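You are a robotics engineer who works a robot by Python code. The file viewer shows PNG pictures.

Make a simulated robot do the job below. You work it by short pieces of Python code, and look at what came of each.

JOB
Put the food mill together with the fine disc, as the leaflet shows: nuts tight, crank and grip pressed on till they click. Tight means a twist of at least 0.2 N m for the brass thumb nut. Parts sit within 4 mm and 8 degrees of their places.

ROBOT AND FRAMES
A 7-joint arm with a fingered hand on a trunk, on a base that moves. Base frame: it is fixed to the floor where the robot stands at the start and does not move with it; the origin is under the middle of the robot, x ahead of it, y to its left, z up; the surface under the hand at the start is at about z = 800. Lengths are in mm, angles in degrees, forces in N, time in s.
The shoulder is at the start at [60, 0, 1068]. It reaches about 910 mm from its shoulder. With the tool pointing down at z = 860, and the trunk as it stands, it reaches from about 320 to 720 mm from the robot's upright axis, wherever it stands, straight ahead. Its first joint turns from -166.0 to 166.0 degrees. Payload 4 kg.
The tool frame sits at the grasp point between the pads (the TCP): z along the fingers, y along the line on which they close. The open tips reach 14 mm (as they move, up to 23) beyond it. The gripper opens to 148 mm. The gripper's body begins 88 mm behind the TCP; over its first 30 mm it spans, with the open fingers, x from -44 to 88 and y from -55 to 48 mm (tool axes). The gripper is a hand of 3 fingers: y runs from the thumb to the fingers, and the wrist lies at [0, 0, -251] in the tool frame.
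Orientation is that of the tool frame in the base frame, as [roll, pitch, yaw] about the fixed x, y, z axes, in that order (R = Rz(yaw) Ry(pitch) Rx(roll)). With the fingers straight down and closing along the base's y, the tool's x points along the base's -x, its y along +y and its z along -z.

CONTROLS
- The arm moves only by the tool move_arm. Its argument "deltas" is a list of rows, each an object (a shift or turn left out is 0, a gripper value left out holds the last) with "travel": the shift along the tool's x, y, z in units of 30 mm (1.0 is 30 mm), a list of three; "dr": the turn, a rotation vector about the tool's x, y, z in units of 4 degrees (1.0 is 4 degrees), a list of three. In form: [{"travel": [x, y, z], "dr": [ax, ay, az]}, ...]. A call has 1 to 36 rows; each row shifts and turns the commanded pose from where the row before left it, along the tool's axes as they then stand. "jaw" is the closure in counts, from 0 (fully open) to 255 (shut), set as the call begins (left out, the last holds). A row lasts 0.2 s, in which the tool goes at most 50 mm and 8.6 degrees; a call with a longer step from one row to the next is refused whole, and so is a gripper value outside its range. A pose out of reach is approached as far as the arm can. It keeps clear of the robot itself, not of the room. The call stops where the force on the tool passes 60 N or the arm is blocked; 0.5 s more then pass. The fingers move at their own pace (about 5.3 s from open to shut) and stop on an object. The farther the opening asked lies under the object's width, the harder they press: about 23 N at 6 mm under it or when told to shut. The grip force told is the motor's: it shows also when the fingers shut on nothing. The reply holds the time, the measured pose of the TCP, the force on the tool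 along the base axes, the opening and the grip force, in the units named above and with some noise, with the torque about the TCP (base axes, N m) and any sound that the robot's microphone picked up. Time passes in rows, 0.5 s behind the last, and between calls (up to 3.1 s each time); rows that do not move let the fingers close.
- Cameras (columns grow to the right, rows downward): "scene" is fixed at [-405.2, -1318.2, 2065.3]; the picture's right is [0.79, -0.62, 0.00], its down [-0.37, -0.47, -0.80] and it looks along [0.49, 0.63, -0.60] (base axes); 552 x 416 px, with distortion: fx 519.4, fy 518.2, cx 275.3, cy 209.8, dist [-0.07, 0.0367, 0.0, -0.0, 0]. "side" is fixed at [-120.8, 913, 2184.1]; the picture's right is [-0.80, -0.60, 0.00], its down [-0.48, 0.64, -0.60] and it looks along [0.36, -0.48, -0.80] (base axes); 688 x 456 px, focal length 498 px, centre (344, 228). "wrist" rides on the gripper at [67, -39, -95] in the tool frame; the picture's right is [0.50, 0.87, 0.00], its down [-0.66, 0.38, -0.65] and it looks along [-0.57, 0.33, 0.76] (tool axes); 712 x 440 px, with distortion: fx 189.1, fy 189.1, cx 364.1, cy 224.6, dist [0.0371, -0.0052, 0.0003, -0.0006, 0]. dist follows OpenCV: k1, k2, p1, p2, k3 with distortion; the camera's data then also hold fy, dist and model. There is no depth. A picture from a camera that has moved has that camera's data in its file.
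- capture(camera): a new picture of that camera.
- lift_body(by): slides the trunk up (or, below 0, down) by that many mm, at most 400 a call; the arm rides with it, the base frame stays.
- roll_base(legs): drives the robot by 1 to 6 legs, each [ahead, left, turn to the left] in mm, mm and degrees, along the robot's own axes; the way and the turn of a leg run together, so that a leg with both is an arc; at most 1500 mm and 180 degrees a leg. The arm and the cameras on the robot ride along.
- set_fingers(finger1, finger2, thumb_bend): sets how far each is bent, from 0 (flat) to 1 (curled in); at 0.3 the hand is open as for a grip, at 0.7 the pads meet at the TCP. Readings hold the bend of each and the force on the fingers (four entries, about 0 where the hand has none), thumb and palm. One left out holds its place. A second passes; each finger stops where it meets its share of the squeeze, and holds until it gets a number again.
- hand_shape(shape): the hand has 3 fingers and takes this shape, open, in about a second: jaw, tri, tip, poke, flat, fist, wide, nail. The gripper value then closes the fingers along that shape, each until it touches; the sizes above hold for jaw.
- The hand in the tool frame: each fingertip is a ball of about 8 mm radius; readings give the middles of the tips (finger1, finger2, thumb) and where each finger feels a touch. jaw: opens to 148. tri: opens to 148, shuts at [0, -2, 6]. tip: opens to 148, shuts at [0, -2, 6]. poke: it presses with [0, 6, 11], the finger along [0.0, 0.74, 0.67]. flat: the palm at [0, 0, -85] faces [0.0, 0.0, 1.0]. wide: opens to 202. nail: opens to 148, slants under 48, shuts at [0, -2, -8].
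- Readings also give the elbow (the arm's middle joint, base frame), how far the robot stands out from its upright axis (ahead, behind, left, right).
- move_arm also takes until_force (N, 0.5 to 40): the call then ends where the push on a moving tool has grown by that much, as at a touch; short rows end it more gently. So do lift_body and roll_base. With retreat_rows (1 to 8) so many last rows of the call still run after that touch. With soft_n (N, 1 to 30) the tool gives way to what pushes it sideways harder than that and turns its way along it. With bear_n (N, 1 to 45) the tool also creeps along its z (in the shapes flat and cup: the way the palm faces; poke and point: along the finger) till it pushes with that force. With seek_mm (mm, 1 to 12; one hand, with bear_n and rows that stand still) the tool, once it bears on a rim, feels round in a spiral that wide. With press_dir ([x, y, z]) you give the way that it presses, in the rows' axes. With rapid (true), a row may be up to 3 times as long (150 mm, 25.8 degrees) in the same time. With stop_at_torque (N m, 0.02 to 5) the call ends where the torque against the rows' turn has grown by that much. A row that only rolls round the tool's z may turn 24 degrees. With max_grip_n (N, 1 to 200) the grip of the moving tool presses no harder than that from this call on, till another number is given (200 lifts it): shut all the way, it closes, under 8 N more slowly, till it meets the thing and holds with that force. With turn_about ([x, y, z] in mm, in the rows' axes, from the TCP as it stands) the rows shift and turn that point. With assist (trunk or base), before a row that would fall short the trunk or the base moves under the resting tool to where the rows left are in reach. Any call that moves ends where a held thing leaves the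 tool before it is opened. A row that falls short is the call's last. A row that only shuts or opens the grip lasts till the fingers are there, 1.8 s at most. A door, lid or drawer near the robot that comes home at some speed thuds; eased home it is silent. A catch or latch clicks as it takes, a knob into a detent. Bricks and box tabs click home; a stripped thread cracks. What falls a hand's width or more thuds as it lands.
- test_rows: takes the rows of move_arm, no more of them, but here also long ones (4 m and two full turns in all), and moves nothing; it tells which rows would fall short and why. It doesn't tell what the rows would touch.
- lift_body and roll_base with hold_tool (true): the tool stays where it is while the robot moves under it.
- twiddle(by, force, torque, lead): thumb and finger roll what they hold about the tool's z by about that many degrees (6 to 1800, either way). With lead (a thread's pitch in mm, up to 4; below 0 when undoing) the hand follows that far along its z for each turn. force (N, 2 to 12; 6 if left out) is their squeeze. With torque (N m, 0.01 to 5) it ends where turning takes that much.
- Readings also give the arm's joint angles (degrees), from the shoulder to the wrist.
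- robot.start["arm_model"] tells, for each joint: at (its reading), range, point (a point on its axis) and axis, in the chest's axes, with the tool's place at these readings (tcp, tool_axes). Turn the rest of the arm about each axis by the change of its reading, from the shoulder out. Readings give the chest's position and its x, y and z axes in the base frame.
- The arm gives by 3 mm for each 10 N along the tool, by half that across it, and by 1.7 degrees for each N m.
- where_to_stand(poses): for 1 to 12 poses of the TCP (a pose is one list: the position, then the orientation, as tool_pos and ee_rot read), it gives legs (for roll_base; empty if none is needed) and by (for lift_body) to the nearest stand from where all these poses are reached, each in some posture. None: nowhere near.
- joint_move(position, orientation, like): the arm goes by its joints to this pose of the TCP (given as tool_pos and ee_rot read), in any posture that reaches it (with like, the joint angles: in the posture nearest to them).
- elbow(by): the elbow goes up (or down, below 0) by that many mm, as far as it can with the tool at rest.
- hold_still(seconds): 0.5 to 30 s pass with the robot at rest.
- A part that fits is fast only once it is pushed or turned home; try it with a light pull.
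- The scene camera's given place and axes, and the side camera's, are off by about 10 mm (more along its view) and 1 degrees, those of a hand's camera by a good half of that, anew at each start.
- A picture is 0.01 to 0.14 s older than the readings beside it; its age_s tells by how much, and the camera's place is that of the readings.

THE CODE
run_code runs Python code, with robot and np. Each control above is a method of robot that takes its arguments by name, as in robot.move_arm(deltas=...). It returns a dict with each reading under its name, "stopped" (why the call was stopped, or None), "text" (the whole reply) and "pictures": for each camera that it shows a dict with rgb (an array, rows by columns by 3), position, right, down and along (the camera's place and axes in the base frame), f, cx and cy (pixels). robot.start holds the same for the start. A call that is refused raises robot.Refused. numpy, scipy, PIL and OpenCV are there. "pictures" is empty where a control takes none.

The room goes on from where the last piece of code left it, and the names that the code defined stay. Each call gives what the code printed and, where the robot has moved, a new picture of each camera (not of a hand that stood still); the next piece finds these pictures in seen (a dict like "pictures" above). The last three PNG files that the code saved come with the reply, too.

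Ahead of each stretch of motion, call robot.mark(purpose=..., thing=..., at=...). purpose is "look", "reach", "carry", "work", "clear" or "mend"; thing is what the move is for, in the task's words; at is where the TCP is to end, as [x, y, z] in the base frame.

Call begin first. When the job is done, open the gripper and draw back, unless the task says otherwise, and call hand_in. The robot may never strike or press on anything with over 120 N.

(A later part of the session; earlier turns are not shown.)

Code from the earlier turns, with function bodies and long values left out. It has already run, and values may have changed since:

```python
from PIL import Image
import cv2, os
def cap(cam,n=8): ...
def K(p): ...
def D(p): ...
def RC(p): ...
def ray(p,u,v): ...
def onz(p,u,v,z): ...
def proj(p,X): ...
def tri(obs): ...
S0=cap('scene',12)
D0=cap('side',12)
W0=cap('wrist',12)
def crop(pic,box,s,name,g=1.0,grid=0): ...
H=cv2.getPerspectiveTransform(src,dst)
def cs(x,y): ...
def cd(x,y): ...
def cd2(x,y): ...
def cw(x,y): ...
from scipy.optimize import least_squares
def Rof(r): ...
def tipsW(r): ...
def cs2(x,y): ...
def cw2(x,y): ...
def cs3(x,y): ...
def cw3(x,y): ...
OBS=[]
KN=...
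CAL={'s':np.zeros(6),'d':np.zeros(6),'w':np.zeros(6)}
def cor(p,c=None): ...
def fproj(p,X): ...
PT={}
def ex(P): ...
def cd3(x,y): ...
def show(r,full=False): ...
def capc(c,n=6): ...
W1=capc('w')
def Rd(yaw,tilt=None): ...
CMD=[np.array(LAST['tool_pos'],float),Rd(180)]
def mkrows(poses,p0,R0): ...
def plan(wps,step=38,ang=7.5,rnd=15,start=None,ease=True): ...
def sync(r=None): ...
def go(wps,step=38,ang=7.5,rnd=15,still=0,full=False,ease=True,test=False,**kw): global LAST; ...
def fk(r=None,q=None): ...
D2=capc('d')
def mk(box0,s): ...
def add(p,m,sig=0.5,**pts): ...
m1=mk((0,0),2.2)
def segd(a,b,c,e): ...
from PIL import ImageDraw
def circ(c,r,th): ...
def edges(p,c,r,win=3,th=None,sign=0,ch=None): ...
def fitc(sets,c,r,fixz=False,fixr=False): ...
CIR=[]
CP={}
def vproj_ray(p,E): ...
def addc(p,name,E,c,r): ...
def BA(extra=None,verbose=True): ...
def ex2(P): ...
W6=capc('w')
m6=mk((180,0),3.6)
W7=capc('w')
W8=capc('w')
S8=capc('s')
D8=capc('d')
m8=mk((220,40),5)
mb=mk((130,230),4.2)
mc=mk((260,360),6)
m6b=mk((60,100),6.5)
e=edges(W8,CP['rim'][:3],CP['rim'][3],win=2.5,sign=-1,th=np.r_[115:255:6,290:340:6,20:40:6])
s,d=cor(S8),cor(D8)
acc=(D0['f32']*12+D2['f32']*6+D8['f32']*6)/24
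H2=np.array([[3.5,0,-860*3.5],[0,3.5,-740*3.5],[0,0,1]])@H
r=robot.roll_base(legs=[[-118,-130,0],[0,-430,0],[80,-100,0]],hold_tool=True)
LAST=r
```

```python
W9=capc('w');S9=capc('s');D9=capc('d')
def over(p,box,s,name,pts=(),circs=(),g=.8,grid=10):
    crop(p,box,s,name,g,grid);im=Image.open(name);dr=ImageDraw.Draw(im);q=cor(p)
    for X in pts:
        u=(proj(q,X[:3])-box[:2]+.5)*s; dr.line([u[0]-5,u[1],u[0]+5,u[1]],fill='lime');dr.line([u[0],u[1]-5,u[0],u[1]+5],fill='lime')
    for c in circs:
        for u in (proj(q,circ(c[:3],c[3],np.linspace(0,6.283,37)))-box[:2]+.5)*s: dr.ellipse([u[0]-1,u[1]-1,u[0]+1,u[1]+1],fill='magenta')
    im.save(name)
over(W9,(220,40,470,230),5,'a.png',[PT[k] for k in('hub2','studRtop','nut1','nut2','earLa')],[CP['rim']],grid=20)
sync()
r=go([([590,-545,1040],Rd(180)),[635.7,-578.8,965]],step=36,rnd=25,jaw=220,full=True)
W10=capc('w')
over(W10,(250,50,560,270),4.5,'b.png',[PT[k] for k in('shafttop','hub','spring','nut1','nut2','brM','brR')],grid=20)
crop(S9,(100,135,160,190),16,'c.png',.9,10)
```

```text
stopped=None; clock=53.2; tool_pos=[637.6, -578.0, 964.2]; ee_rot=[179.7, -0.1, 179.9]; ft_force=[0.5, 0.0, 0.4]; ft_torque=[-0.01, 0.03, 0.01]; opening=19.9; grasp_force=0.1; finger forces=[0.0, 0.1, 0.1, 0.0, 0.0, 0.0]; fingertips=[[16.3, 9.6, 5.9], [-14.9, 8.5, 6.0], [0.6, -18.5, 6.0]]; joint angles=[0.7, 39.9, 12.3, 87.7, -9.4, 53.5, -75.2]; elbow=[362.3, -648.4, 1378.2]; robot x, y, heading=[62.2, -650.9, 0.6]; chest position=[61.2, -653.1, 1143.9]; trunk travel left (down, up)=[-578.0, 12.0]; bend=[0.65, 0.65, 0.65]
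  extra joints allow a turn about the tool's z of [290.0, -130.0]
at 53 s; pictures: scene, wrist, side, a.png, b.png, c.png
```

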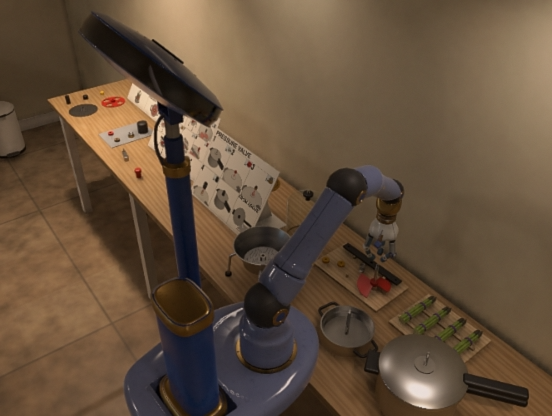

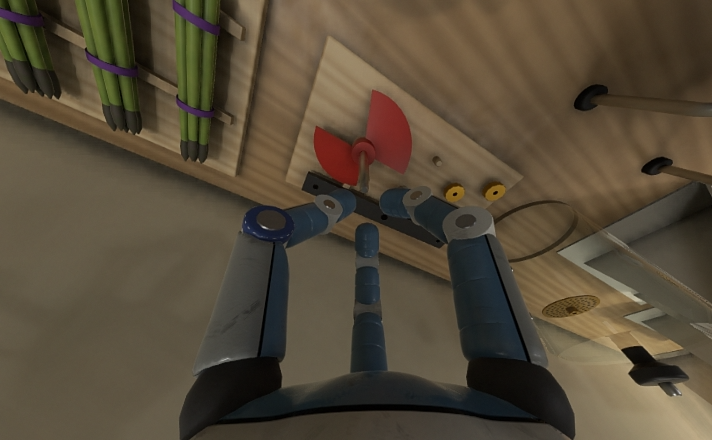

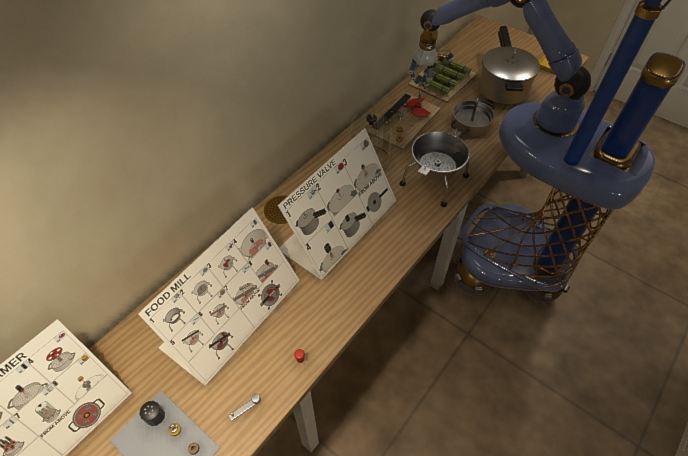

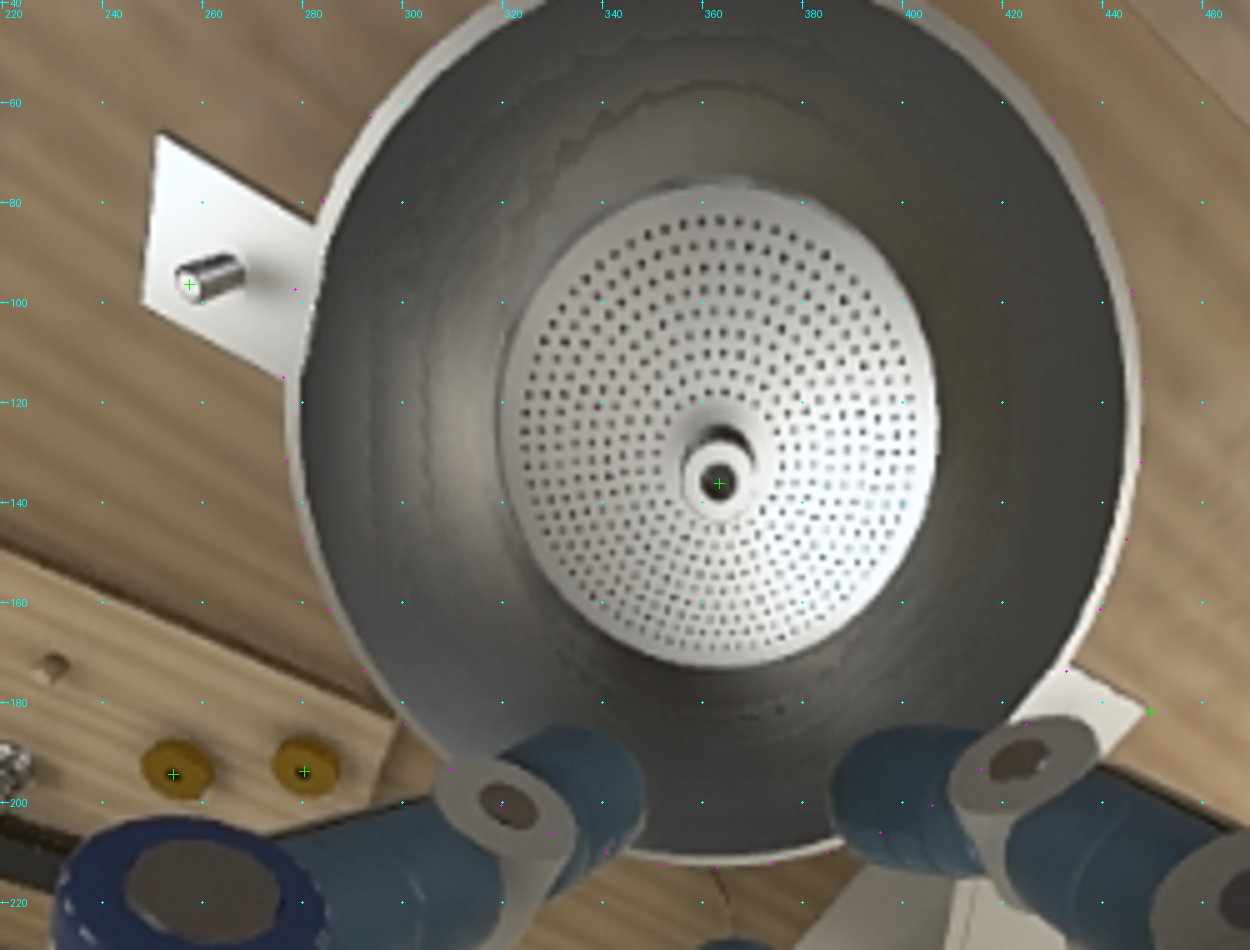

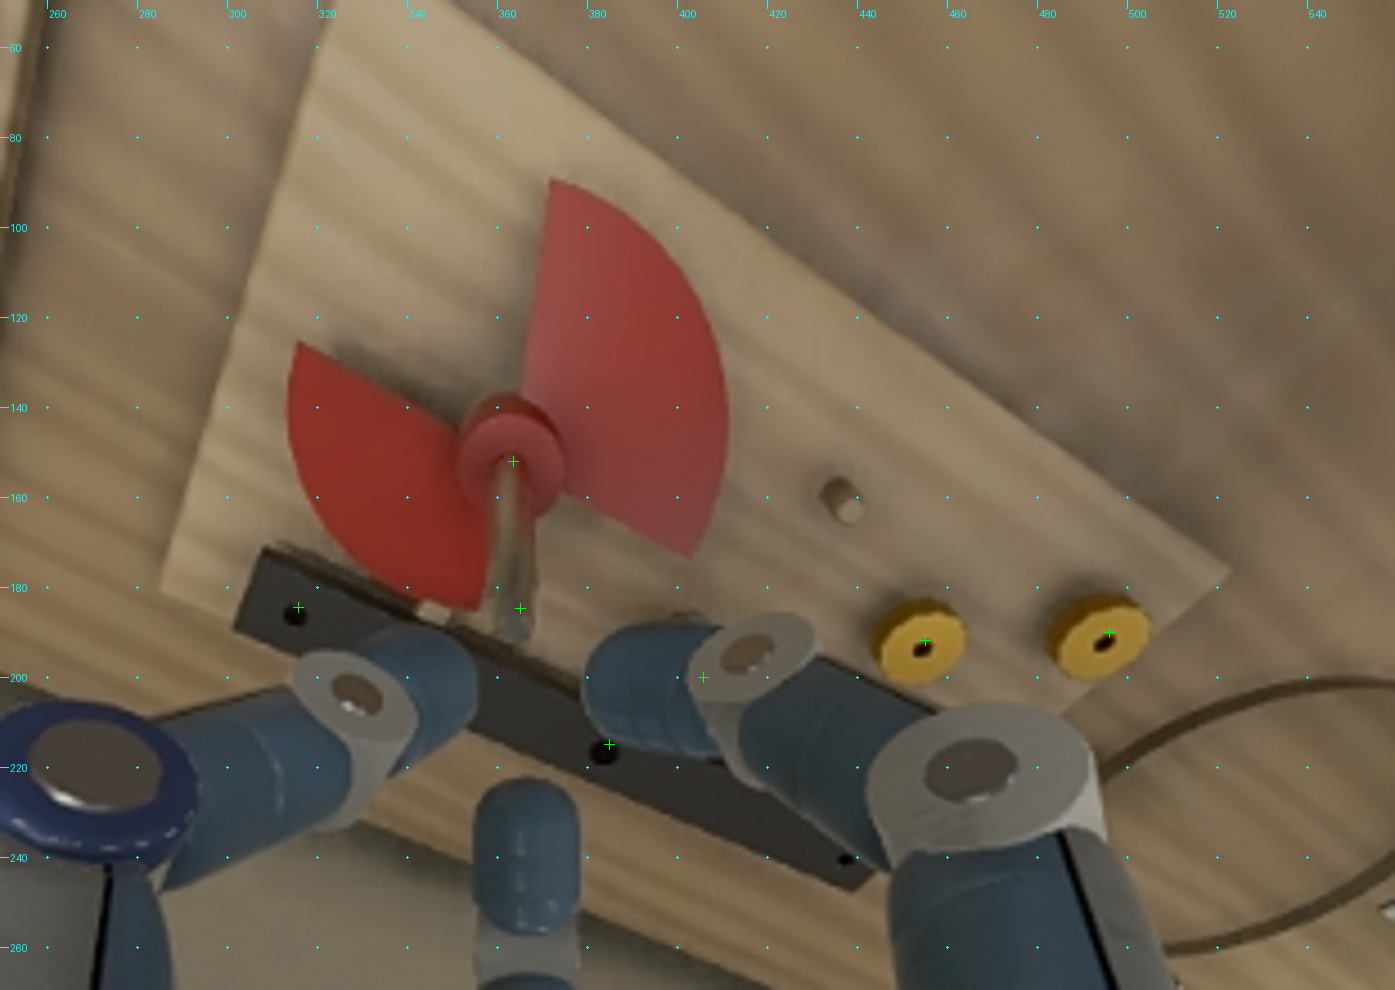

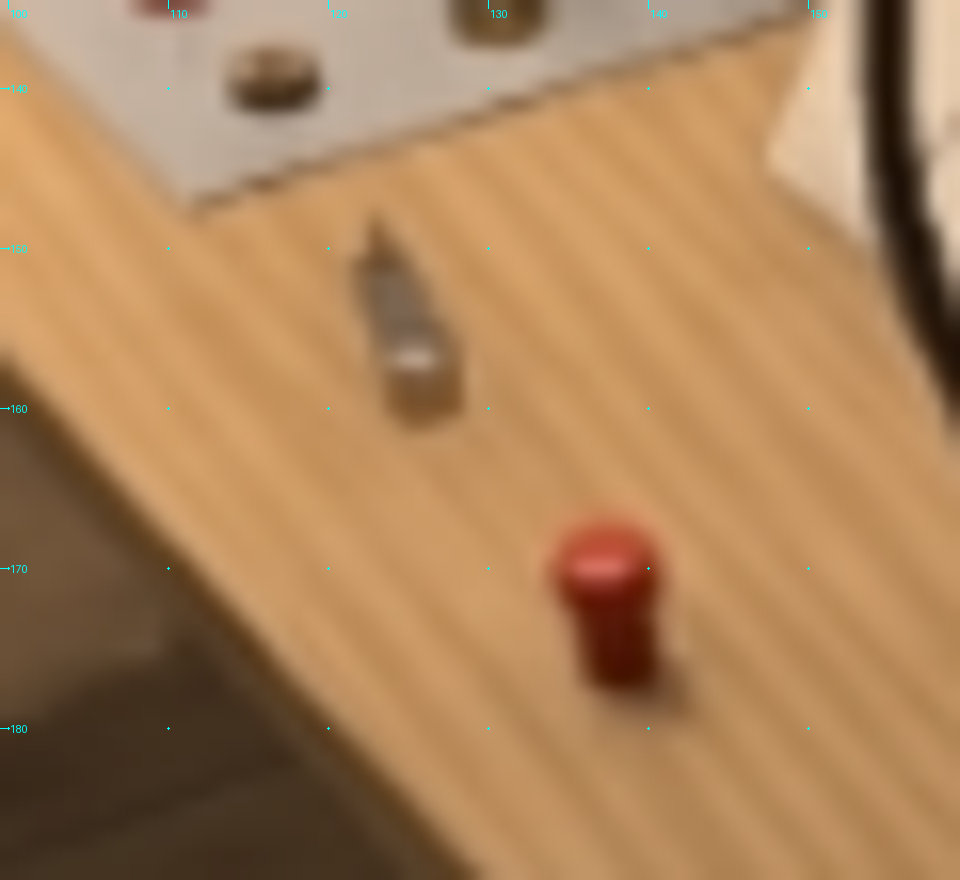

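```python
crop(W10,(335,125,395,205),14,'a.png',.6,10)
m10=mk((250,50),4.5)
add(W10,m10,nut1=(1104,642),nut2=(922,649),brM=(604,753),brR=(295,615),brL=(846,859),boardNL=(1233,568),tipA=(550,176),tipB=(693,560),tipC=(298,340),tipD=(479,611),hub=(511,466),shafttop=(514,625))
add(W9,m8,studRtop=(188,286),nut2=(174,776),nut1=(304,773),hub2=(719,483),earRa=(158,133),earRb=(140,305),earLa=(1147,711))
import inspect
PSIG=[.7,.7,.7,.12,.12,.12]
def BA(extra=None,verbose=True):
    names=sorted({o[1] for o in OBS}); cn=sorted({c[1] for c in CIR})
    wp_=[];[wp_.append(o[0]) for o in OBS+CIR if o[0]['cam']=='w' and not any(o[0] is q for q in wp_)]
    def init(n):
        if n in PT: return PT[n]
        return tri([(cor(p),*uv) for p,k,uv,s in OBS if k==n])[0]
    x0=[CAL[c] for c in 'sdw']+[init(n) for n in names]+[CP[n] for n in cn]+[np.zeros(6*len(wp_))]
    a=18+3*len(names);b=a+4*len(cn)
    def f(x):
        C={c:x[6*i:6*i+6] for i,c in enumerate('sdw')}; Pp={n:x[18+3*i:21+3*i] for i,n in enumerate(names)}
        Pp.update({n:x[a+4*i:a+4*i+4] for i,n in enumerate(cn)})
        dl={id(p):x[b+6*i:b+6*i+6] for i,p in enumerate(wp_)}
        ca={}
        def g(p):
            if id(p) not in ca: ca[id(p)]=cor(p,C[p['cam']]+dl.get(id(p),0))
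            return ca[id(p)]
        r=[(fproj(g(p),Pp[k])-uv)/s for p,k,uv,s in OBS]+[(fproj(cor(p,C[p['cam']]),X)-uv)/s for p,X,uv,s in KN]
        for p,n,E in CIR:
            q=g(p);dd=E@RC(q);o=q['position'];c=Pp[n];t=(c[2]-o[2])/dd[:,2];X=o+dd*t[:,None]
            r.append((np.hypot(X[:,0]-c[0],X[:,1]-c[1])-c[3])*p['f']/t/(.3*max(1,(len(E)/10)**.5)))
        r+=[C['s']/[7,7,14,.7,.7,.7],C['d']/[7,7,14,.7,.7,.7],C['w']/[4,4,7,.4,.4,.4],x[b:]/np.tile(PSIG,len(wp_))]
        if extra: r.append(np.array(extra(Pp)))
        return np.concatenate(r)
    s=least_squares(f,np.concatenate(x0),loss='soft_l1',f_scale=1.5,x_scale='jac',max_nfev=25); x=s.x
    for i,c in enumerate('sdw'): CAL[c]=x[6*i:6*i+6]
    for i,n in enumerate(names): PT[n]=x[18+3*i:21+3*i]
    for i,n in enumerate(cn): CP[n]=x[a+4*i:a+4*i+4]
    r=f(x)
    for c in CAL: print(c,CAL[c].round(2))
    if verbose:
        for n in names:
            if verbose is True or n in verbose: print(n,PT[n].round(1),' '.join(o[0]['cam']+str(round(float(np.hypot(*r[2*i:2*i+2])*o[3]),1)) for i,o in enumerate(OBS) if o[1]==n))
    print(CP); print(x[b:].reshape(-1,6)[-6:])
def ex3(P): return ex2(P)+[*((P['hub'][:2]-P['shafttop'][:2])/.7),(P['hub2'][2]-900.7)/.7,(P['nut1'][2]-P['nut2'][2])/.2,(P['brM'][2]-P['brR'][2])/.2,(P['earRa'][2]-P['earRb'][2])/.2,(P['earRa'][2]-P['earLa'][2])/.2,(P['earRa'][2]-P['studR'][2])/.2]
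BA(ex3,['studL','studR','studLtop','studRtop','nut1','nut2','brM','brL','brR','shafttop','hub','hub2','tipA','tipB','tipC','tipD','earRa','earRb','earLa','boardNL','spring'])
w=cor(W10)
print(onz(w,*m10(511,466),PT['hub'][2]),onz(w,*m10(514,625),PT['shafttop'][2]))
print('hub dia',np.linalg.norm(onz(w,*m10(457,466),847)-onz(w,*m10(565,466),847)),'shaft',np.linalg.norm(onz(w,*m10(491,590),910)-onz(w,*m10(537,590),910)))
```

```text
s [  4.43  -0.37 -13.66   0.07  -0.99   0.4 ]
d [-1.2   0.15 11.75 -0.1   0.2  -0.03]
w [-1.72  0.29 -3.34  0.3  -0.35  0.  ]
boardNL [ 565.2 -356.3  810.1] s0.2 d0.0 w0.9 w0.5 w0.1
brL [ 710.5 -385.5  830.1] s0.2 w1.0 w0.4 w0.3
brM [ 713.3 -497.4  830.2] s0.3 d0.6 w0.3 w0.2
brR [ 715.7 -609.6  830.2] s0.3 d0.2 w0.1 w0.5 w0.1 w0.1
earLa [ 364.8 -169.8  949.9] w0.2 w0.1 w0.3
earRa [ 373.5 -423.6  949.9] w0.2 w0.1 w0.3 w0.2
earRb [ 403.8 -422.6  949.9] w0.2 w0.4 w0.1 w0.3
hub [ 638.4 -578.3  847.1] s0.3 d0.8 w0.5 w0.2
hub2 [ 385.  -294.7  900.8] w0.2 s0.1 w0.4 w0.2
nut1 [ 600.  -382.4  825.5] s0.2 d0.2 w0.5 w0.6 w0.4 w0.2 w0.1
nut2 [ 630.3 -430.6  825.5] s0.4 d0.2 w0.1 w0.3 w0.1 w0.2 w0.1
shafttop [ 638.2 -578.4  923.7] s0.5 d0.1 w0.4 w0.3 w0.2 w0.4
spring [ 669.8 -492.4  840.8] s0.5 d0.6
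studL [ 381.2 -184.1  949.9] d0.5 w0.7
studLtop [ 381.2 -184.1  969.5] d0.3 w0.3
studR [ 388.8 -408.2  949.9] s0.2 d0.8 w0.1
studRtop [ 388.8 -408.2  969.5] d0.1 w0.5 w0.2 w0.6 w0.1
tipA [ 586.2 -597.6  816. ] w0.2 w0.3 w0.7 s0.4 w0.3
tipB [ 637.5 -520.3  840.6] w0.1 w0.3 s0.2 w0.1
tipC [ 640.5 -634.9  840.1] w0.1 w0.1 w0.2 s1.4 w0.2
tipD [ 694.2 -558.   816.7] w1.3 w0.6 w1.6 s0.4 w0.5
{'disc0': array([729.86, -51.69, 802.97,  64.35]), 'rim': array([ 385.12, -296.02,  949.69,  100.13]), 'hole': array([ 385.13, -296.07,  880.11,   57.96])}
[[ 0.18  0.19  0.09  0.08  0.    0.01]
 [-0.81  1.1  -1.04  0.03  0.03 -0.  ]
 [ 0.16 -0.21  0.35 -0.01 -0.01 -0.03]
 [ 0.11 -0.31 -0.   -0.02 -0.01  0.  ]
 [ 0.2  -0.47 -0.01 -0.02 -0.07  0.06]
 [ 0.07  0.2  -0.17  0.01 -0.   -0.03]]
[ 638.98 -578.5   847.1 ] [ 639.19 -578.22  923.7 ]
hub dia 27.091052239488466 shaft 9.036901395552858
at 53 s; pictures: a.png
```

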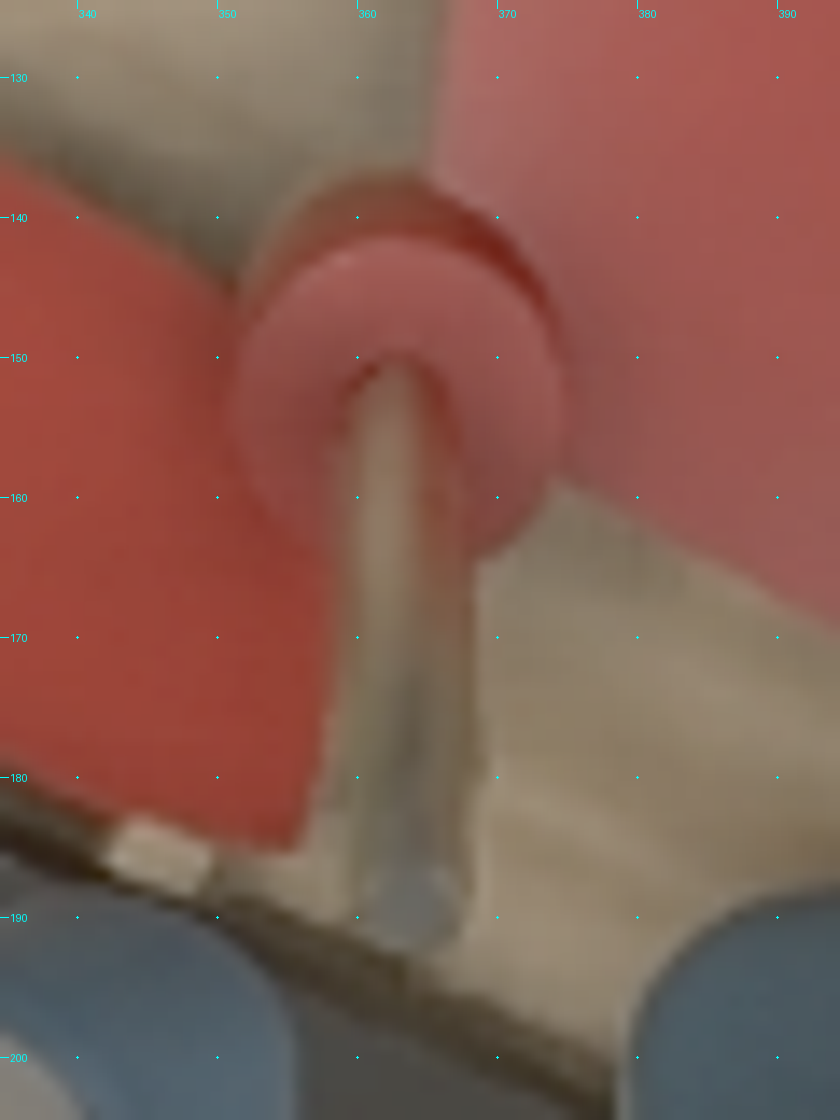

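```python
sync()
r=go([([638.8,-578.3,940],Rd(180)),[638.8,-578.3,888]],step=16,rnd=5,jaw=228)
W11=capc('w')
over(W11,(290,100,450,270),7,'a.png',[PT[k] for k in('shafttop','hub','spring')]+[np.array(r['tool_pos'])-[0,0,6]],g=.6)
```

```text
stopped=None; clock=55.1; tool_pos=[636.5, -578.6, 887.6]; ee_rot=[-179.9, 0.1, -180.0]; ft_force=[0.7, -0.2, 0.1]; ft_torque=[0.02, -0.04, 0.02]; opening=14.2; grasp_force=0.0; finger forces=[0.0, 0.1, 0.0, 0.0, 0.0, 0.1]
  extra joints allow a turn about the tool's z of [290.0, -130.0]
at 55 s; pictures: scene, wrist, side, a.png
```

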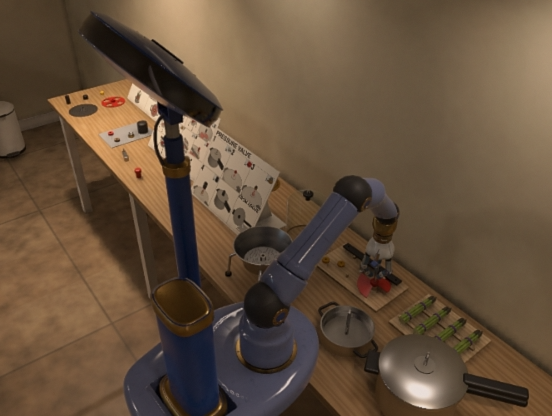

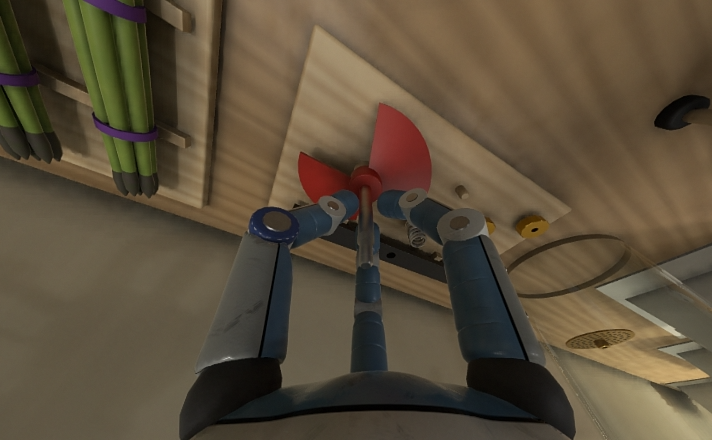

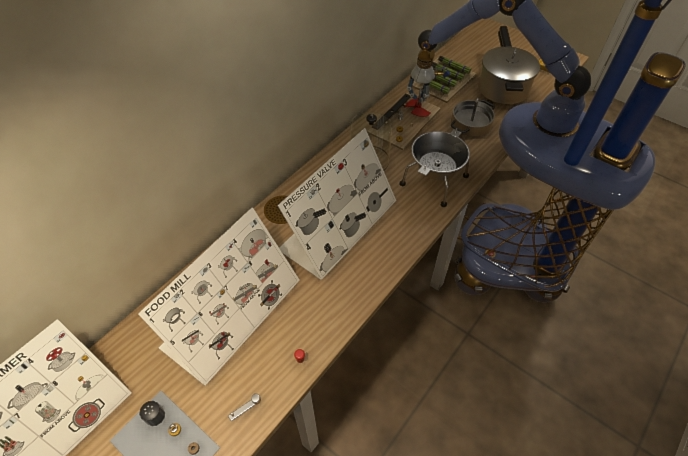

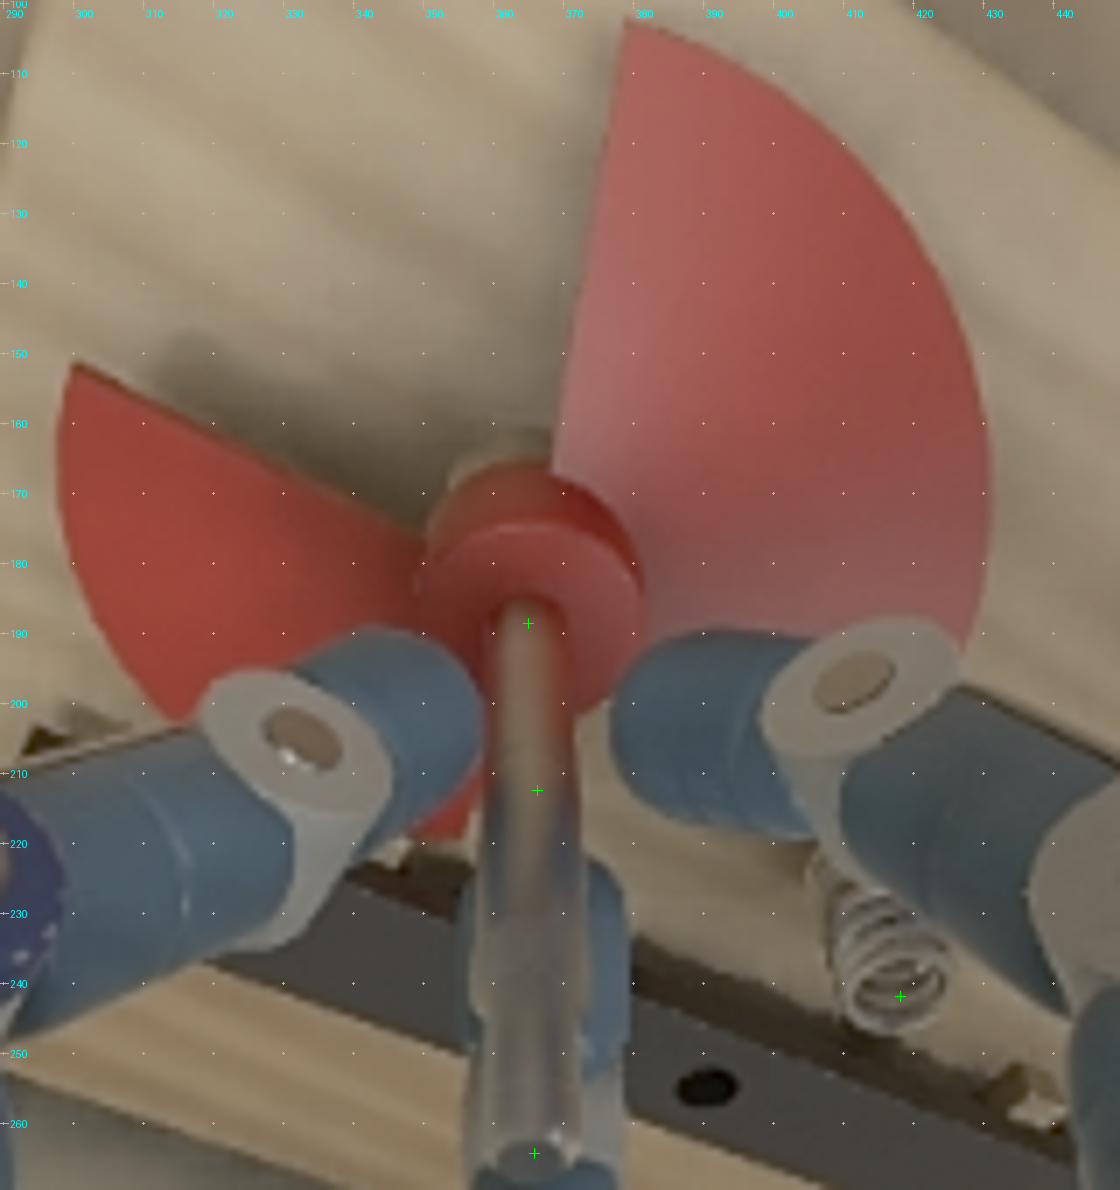

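```python
m11=mk((290,100),7)
add(W11,m11,shafttop=(530,1162),tipA=(625,14),tipC=(71,366),brM=(707,1088),spring=(893,998))
sync()
r=go([[638.4,-578.6,888]],still=4,jaw=255,max_grip_n=6)
r=go([],still=3,jaw=255,max_grip_n=14,full=True)
W12=capc('w',4)
if 4<r['opening']<13:
    robot.mark(purpose='carry',thing='paddle',at=[385,-294.7,957])
    r=go([CMD[0]+[0,0,40]],step=8,full=True)
W13=capc('w');S13=capc('s');D13=capc('d')
over(W12,(290,100,450,280),6,'a.png',[PT[k] for k in('shafttop','hub','tipA','tipC')],g=.6)
dz=np.array(r['tool_pos'])-W12['st']['tool_pos']
over(W13,(290,100,450,280),6,'b.png',[PT[k]+dz for k in('shafttop','hub','tipA','tipC')],g=.6)
crop(S13,(345,245,405,305),16,'c.png',.6,10)
```

```text
stopped=None; clock=56.1; tool_pos=[639.0, -577.6, 887.9]; ee_rot=[-179.9, 0.1, -180.0]; ft_force=[0.2, 0.2, 1.0]; ft_torque=[-0.02, 0.01, -0.01]; opening=4.6; grasp_force=4.5; finger forces=[5.0, 3.8, 0.0, 0.0, 4.9, 0.0]
  extra mean force [-0.13, -0.12, 0.49]
  extra touch [[5.3, 2.8, 6.9], [-2.8, 1.9, 6.2], [0.8, -4.6, 6.7]]
  extra joints allow a turn about the tool's z of [290.0, -130.0]
stopped=None; clock=56.8; tool_pos=[639.0, -577.6, 887.7]; ee_rot=[-179.9, 0.1, -180.0]; ft_force=[-0.6, -1.1, -0.3]; ft_torque=[-0.03, 0.01, 0.01]; opening=4.0; grasp_force=9.3; finger forces=[9.9, 7.8, 0.0, 0.0, 10.0, 0.1]; fingertips=[[8.6, 6.5, 5.9], [-7.4, 4.1, 6.4], [0.7, -10.7, 6.0]]; joint angles=[-0.4, 47.7, 10.8, 88.7, -11.5, 44.6, -73.6]; elbow=[393.8, -641.1, 1342.3]; robot x, y, heading=[62.2, -650.9, 0.6]; chest position=[61.3, -653.1, 1143.9]; trunk travel left (down, up)=[-578.0, 12.0]; bend=[0.68, 0.69, 0.69]
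  extra mean force [-0.17, 0.01, 0.12]
  extra touch [[5.5, 2.7, 5.5], [-3.1, 2.6, 5.7], [1.1, -4.8, 6.1]]
  extra joints allow a turn about the tool's z of [290.0, -130.0]
at 57 s; pictures: scene, wrist, side, a.png, b.png, c.png
```

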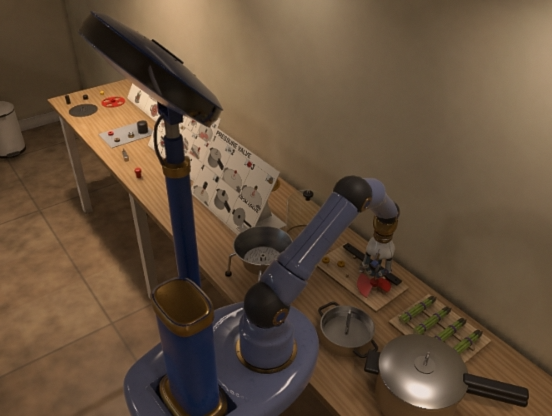

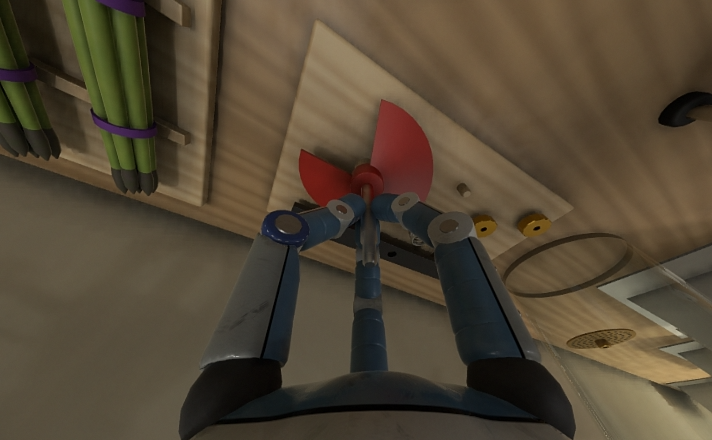

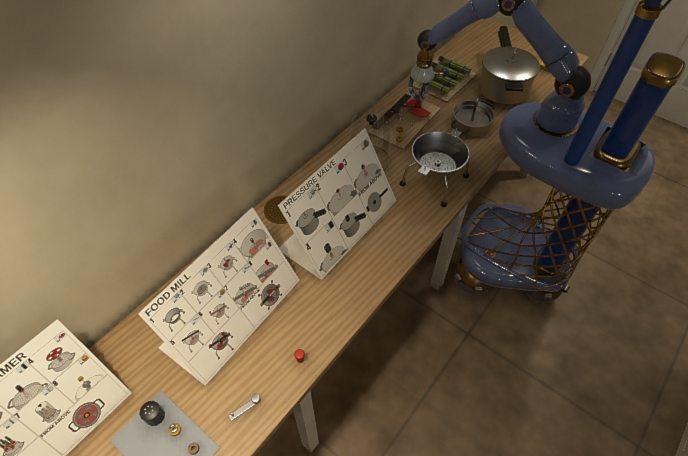

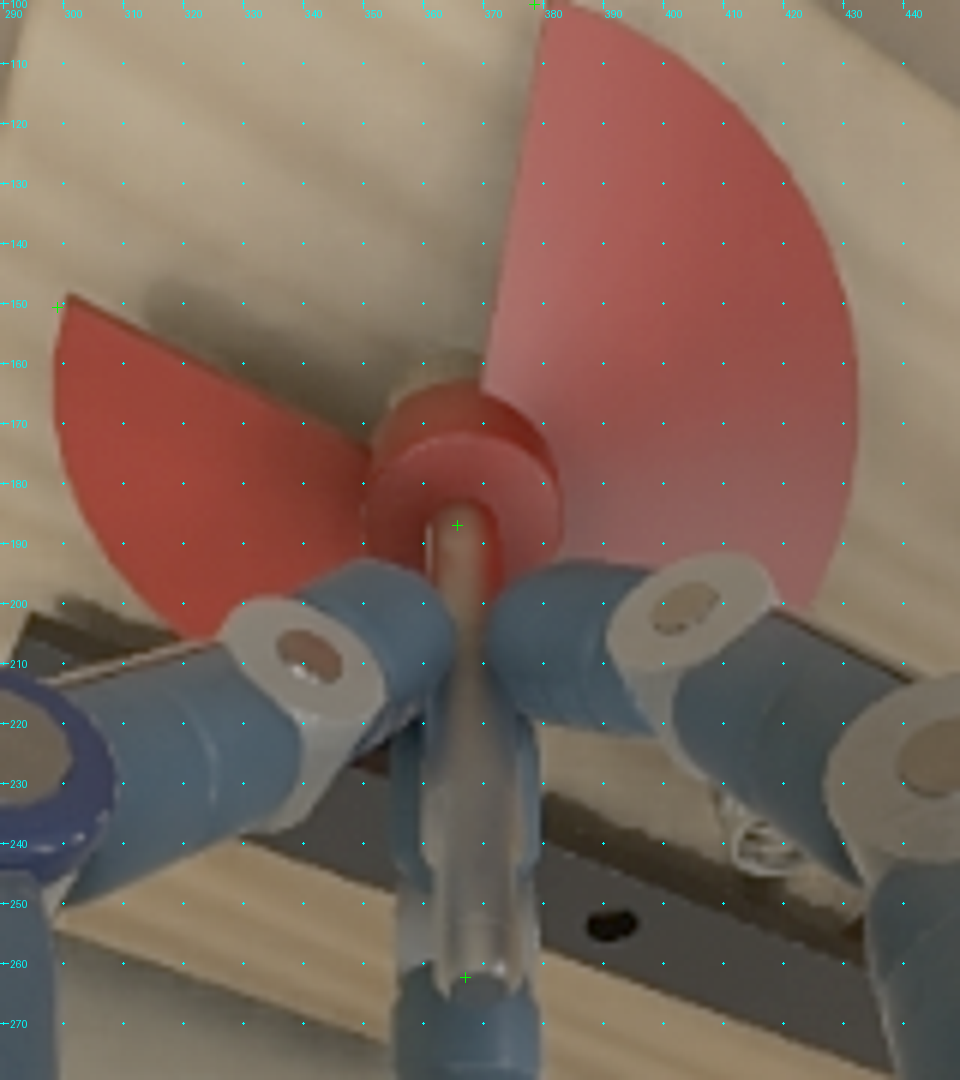

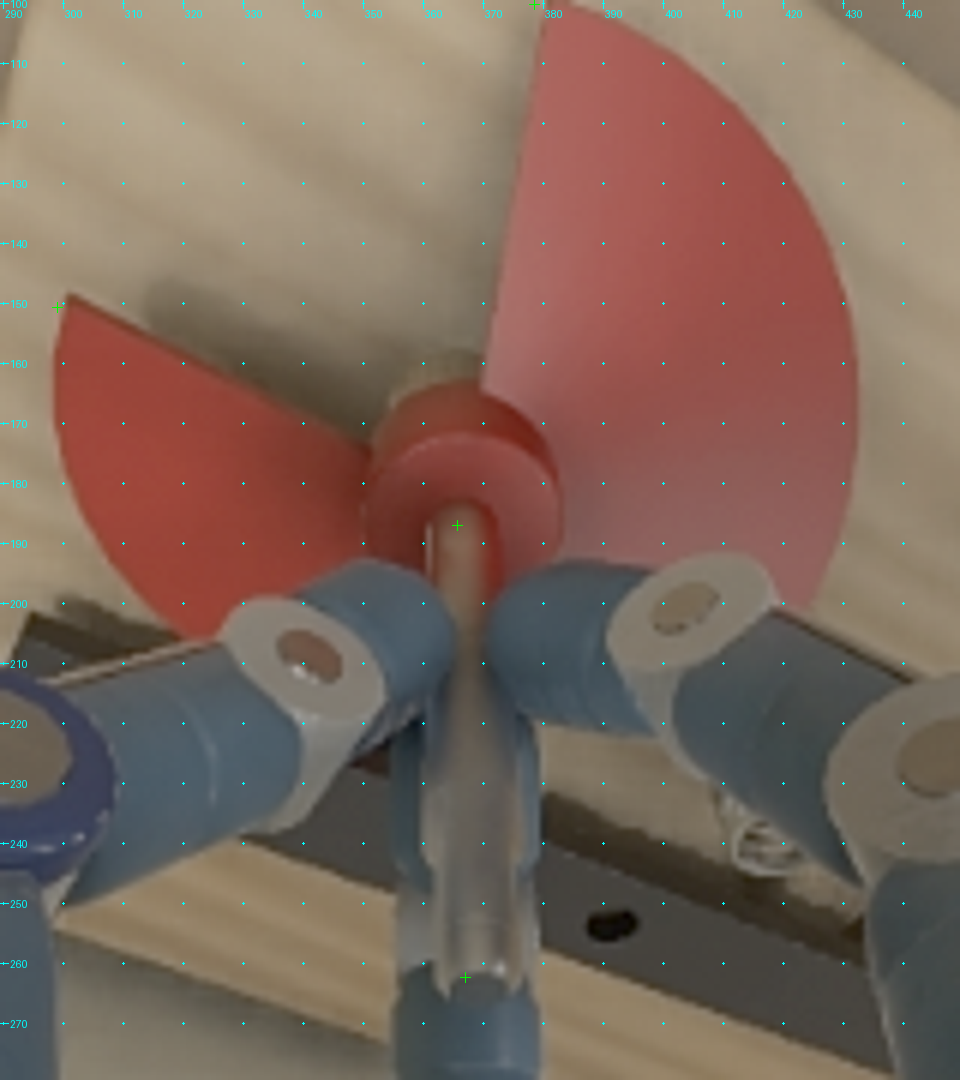

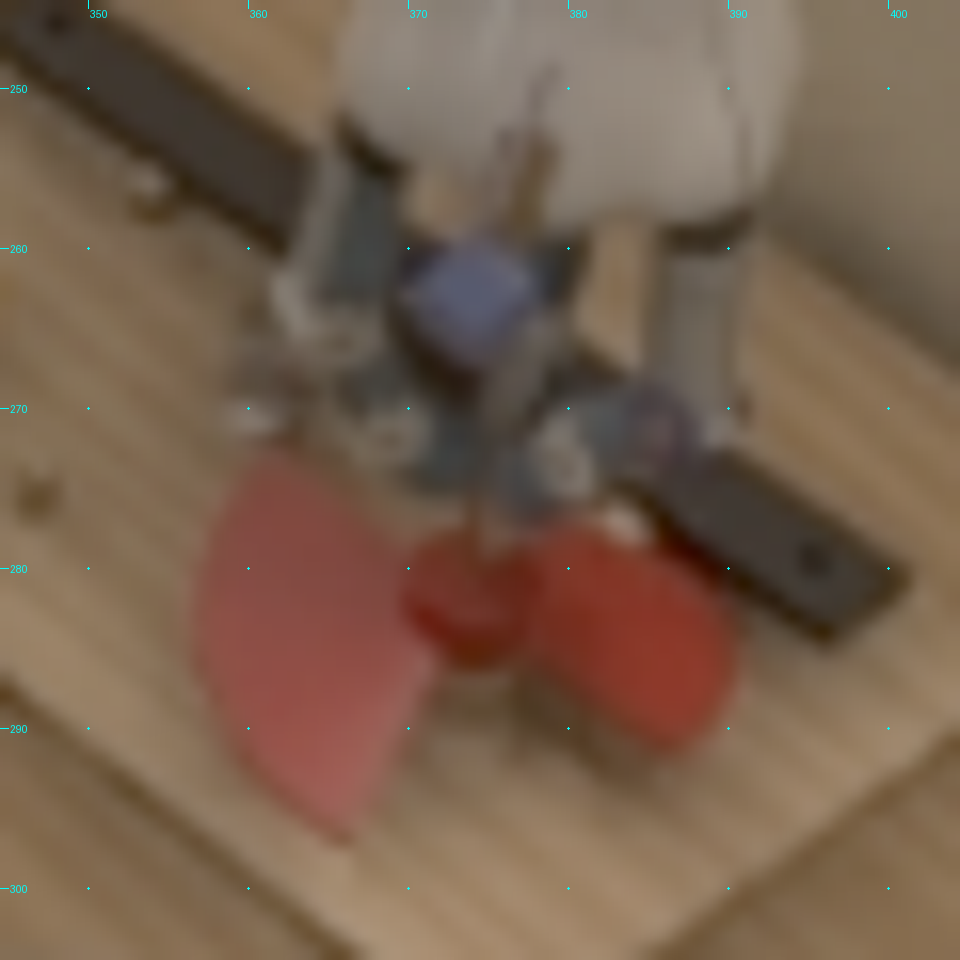

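```python
robot.mark(purpose='carry',thing='paddle',at=[385,-294.7,957])
r=go([CMD[0]+[0.5,0,32]],step=10)
if r['finger forces'][4]>5 and not r['stopped']:
    r=go([[625,-565,1075],[392,-302,1090],[385,-294.7,1002]],step=32,rnd=22,full=True)
W14=capc('w');D14=capc('d')
dz=np.array(r['tool_pos'])-W12['st']['tool_pos']
over(W14,(290,100,450,280),6,'b.png',[PT[k]+dz for k in('shafttop','hub','tipA','tipC')]+[PT['hub2']],[[*PT['hub2'],10]],g=.6)
crop(D14,(405,115,475,185),14,'c.png',.6,10)
```

```text
stopped=None; clock=58.2; tool_pos=[639.8, -576.9, 921.7]; ee_rot=[-179.9, 0.2, -180.0]; ft_force=[0.4, -0.3, -1.3]; ft_torque=[0.02, 0.02, -0.01]; opening=4.2; grasp_force=13.8; finger forces=[14.0, 11.4, 0.1, 0.0, 14.0, 0.1]
  extra touch [[4.7, 3.3, 5.1], [-3.1, 1.9, 6.0], [1.0, -4.3, 6.5]]
  extra joints allow a turn about the tool's z of [290.0, -130.0]
stopped=None; clock=63.0; tool_pos=[385.6, -294.0, 1002.8]; ee_rot=[-179.9, 0.1, -180.0]; ft_force=[-0.4, 0.1, -1.2]; ft_torque=[0.0, 0.01, 0.02]; opening=4.1; grasp_force=13.5; finger forces=[15.1, 11.1, 0.0, 0.0, 15.1, 0.0]; fingertips=[[9.0, 4.9, 5.8], [-7.2, 5.6, 5.2], [0.7, -10.7, 6.0]]; joint angles=[-34.3, 26.3, 23.7, 105.6, -13.5, 50.9, -25.2]; elbow=[260.7, -537.5, 1430.6]; robot x, y, heading=[62.2, -650.9, 0.6]; chest position=[61.1, -653.0, 1143.9]; trunk travel left (down, up)=[-578.0, 12.0]; bend=[0.68, 0.7, 0.69]
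  extra touch [[5.7, 2.8, 6.5], [-2.8, 2.0, 6.6], [0.3, -4.8, 5.7]]
  extra joints allow a turn about the tool's z of [260.0, -180.0]
at 63 s; pictures: scene, wrist, side, b.png, c.png
```

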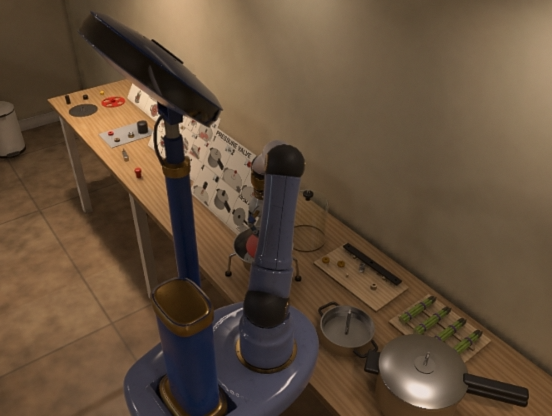

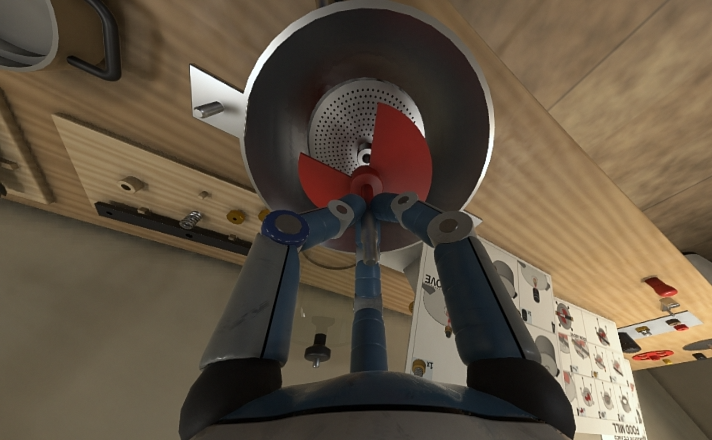

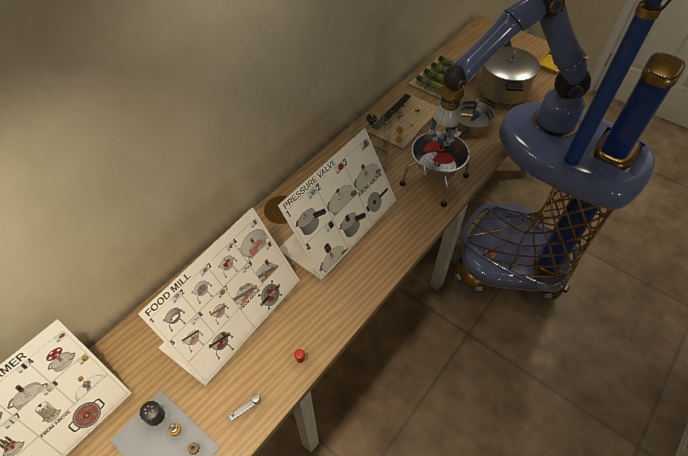

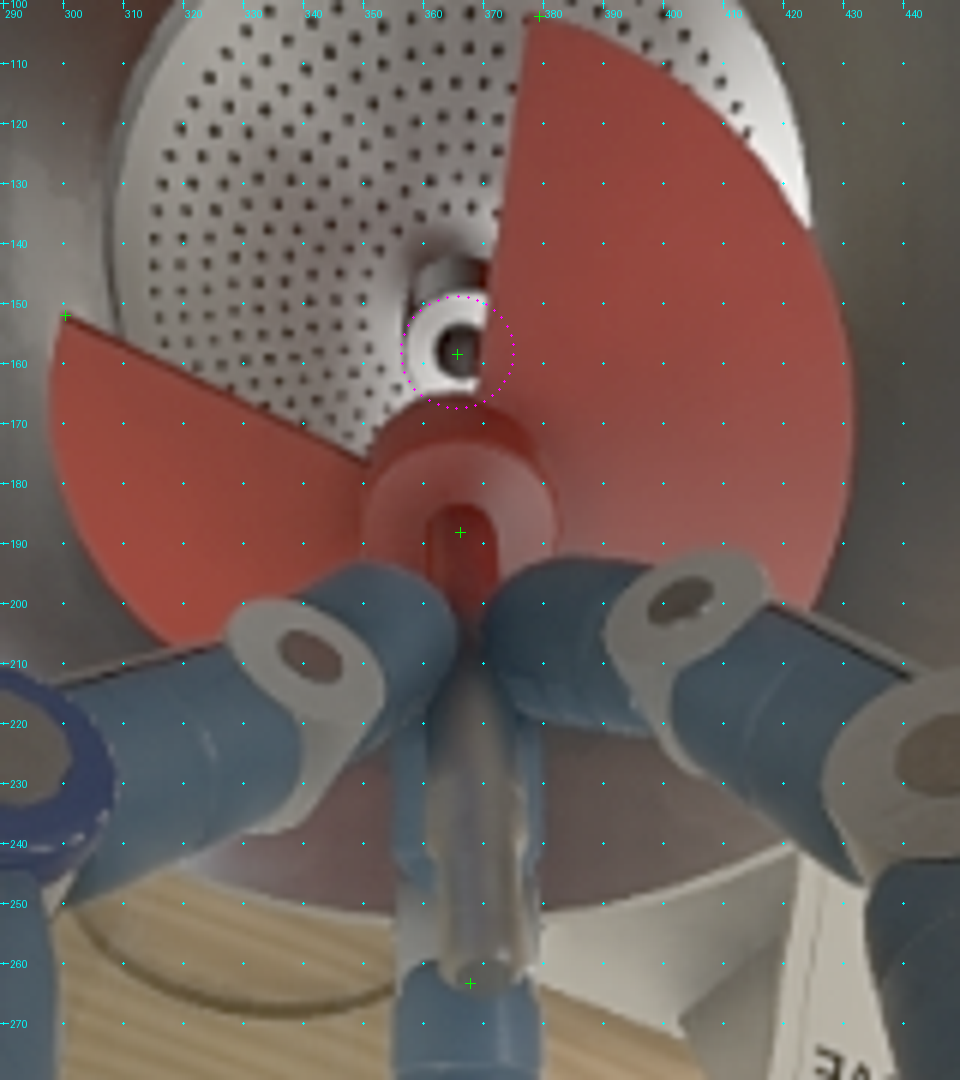

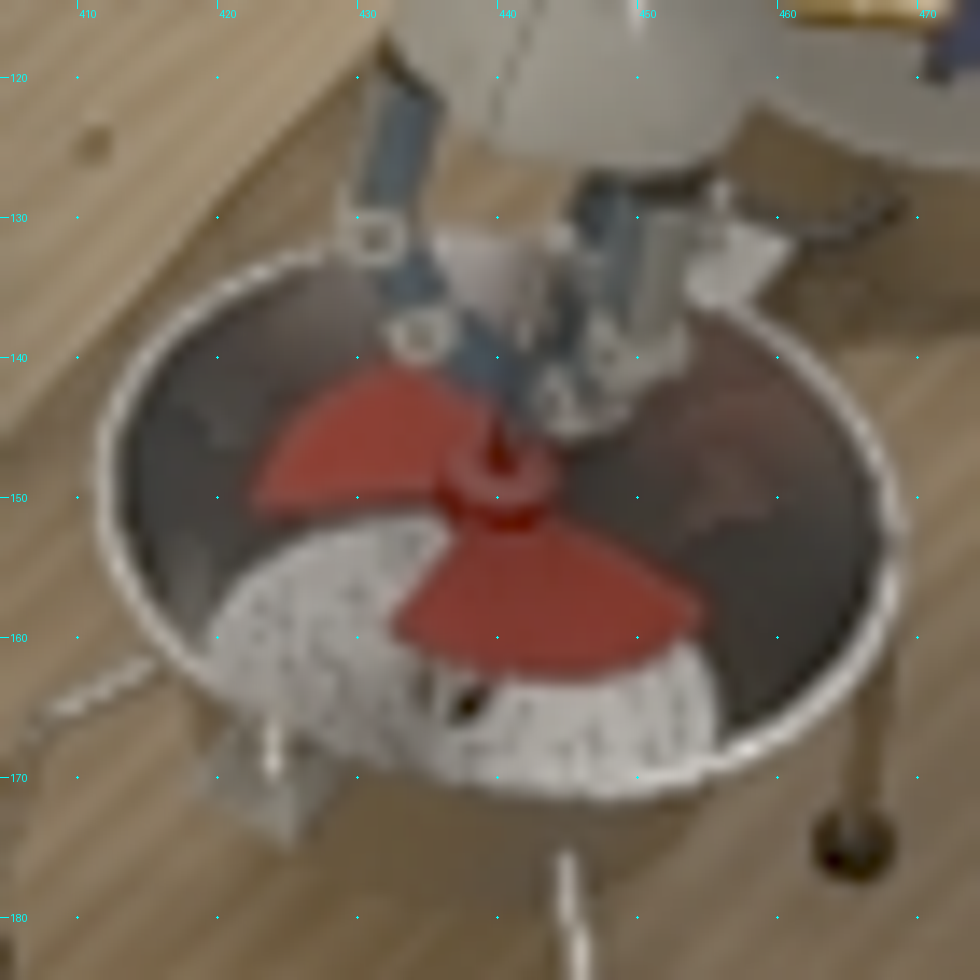

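```python
m14=mk((290,100),6);w=cor(W14)
bore=onz(w,*m14(461,351),900.8);hb=onz(w,*m14(459,530),PT['hub'][2]+dz[2]);tp=onz(w,*m14(482,977),PT['shafttop'][2]+dz[2])
pin=hb+(hb-tp)*30/77;print(bore,hb,tp,pin)
tgt=np.array(LAST['tool_pos'])+bore-pin;print(tgt)
sync();CMD[1]=Rd(180)
r=go([[tgt[0],tgt[1],981]],step=10,until_force=2.5)
err=tgt[:2]-np.array(r['tool_pos'][:2]);print(err)
if not r['stopped']:
    c=CMD[0]+[*(err*.7 if np.hypot(*err)>.6 else 0*err),0]
    r=go([[c[0],c[1],978],[c[0],c[1],953]],step=3,rnd=0,ease=False,until_force=2.5)
W15=capc('w')
dz=np.array(r['tool_pos'])-W12['st']['tool_pos']
over(W15,(280,80,460,280),5.5,'b.png',[PT[k]+dz for k in('shafttop','hub','tipA','tipC')]+[PT['hub2']],[[*PT['hub2'],10]],g=.6)
```

```text
[ 384.13 -294.5   900.8 ] [ 384.81 -295.17  962.2 ] [ 383.56 -294.42 1038.8 ] [ 385.29 -295.46  932.35]
[ 384.44 -293.03  971.25]
stopped=None; clock=64.3; tool_pos=[385.1, -294.1, 980.5]; ee_rot=[-179.9, 0.1, -180.0]; ft_force=[0.8, -0.3, -1.5]; ft_torque=[0.0, -0.01, 0.03]; opening=4.1; grasp_force=14.1; finger forces=[14.6, 10.9, 0.0, 0.1, 15.5, 0.0]
  extra touch [[4.8, 2.7, 6.0], [-3.1, 2.0, 6.3], [1.2, -5.0, 6.5]]
  extra joints allow a turn about the tool's z of [260.0, -180.0]
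[-0.66  1.07]
stopped=stopped in row 10: the force on the tool changed by as much as was asked; the commanded pose now lies on the row's line, as far along as the tool got; clock=66.8; tool_pos=[383.1, -293.6, 956.3]; ee_rot=[-179.9, 0.2, -180.0]; ft_force=[-0.8, 0.6, -0.8]; ft_torque=[-0.01, -0.01, -0.02]; opening=4.2; grasp_force=14.6; finger forces=[15.2, 11.4, 0.0, 0.0, 15.9, 0.0]
  extra touch [[4.6, 1.5, 6.3], [-3.1, 1.7, 6.0], [1.7, -4.8, 6.3]]
  extra joints allow a turn about the tool's z of [260.0, -180.0]
  extra stopped in row 10 the force on the tool changed by as much as was asked; the commanded pose now lies on the row's line, as far along as the tool got
at 67 s; pictures: scene, wrist, side, b.png
```

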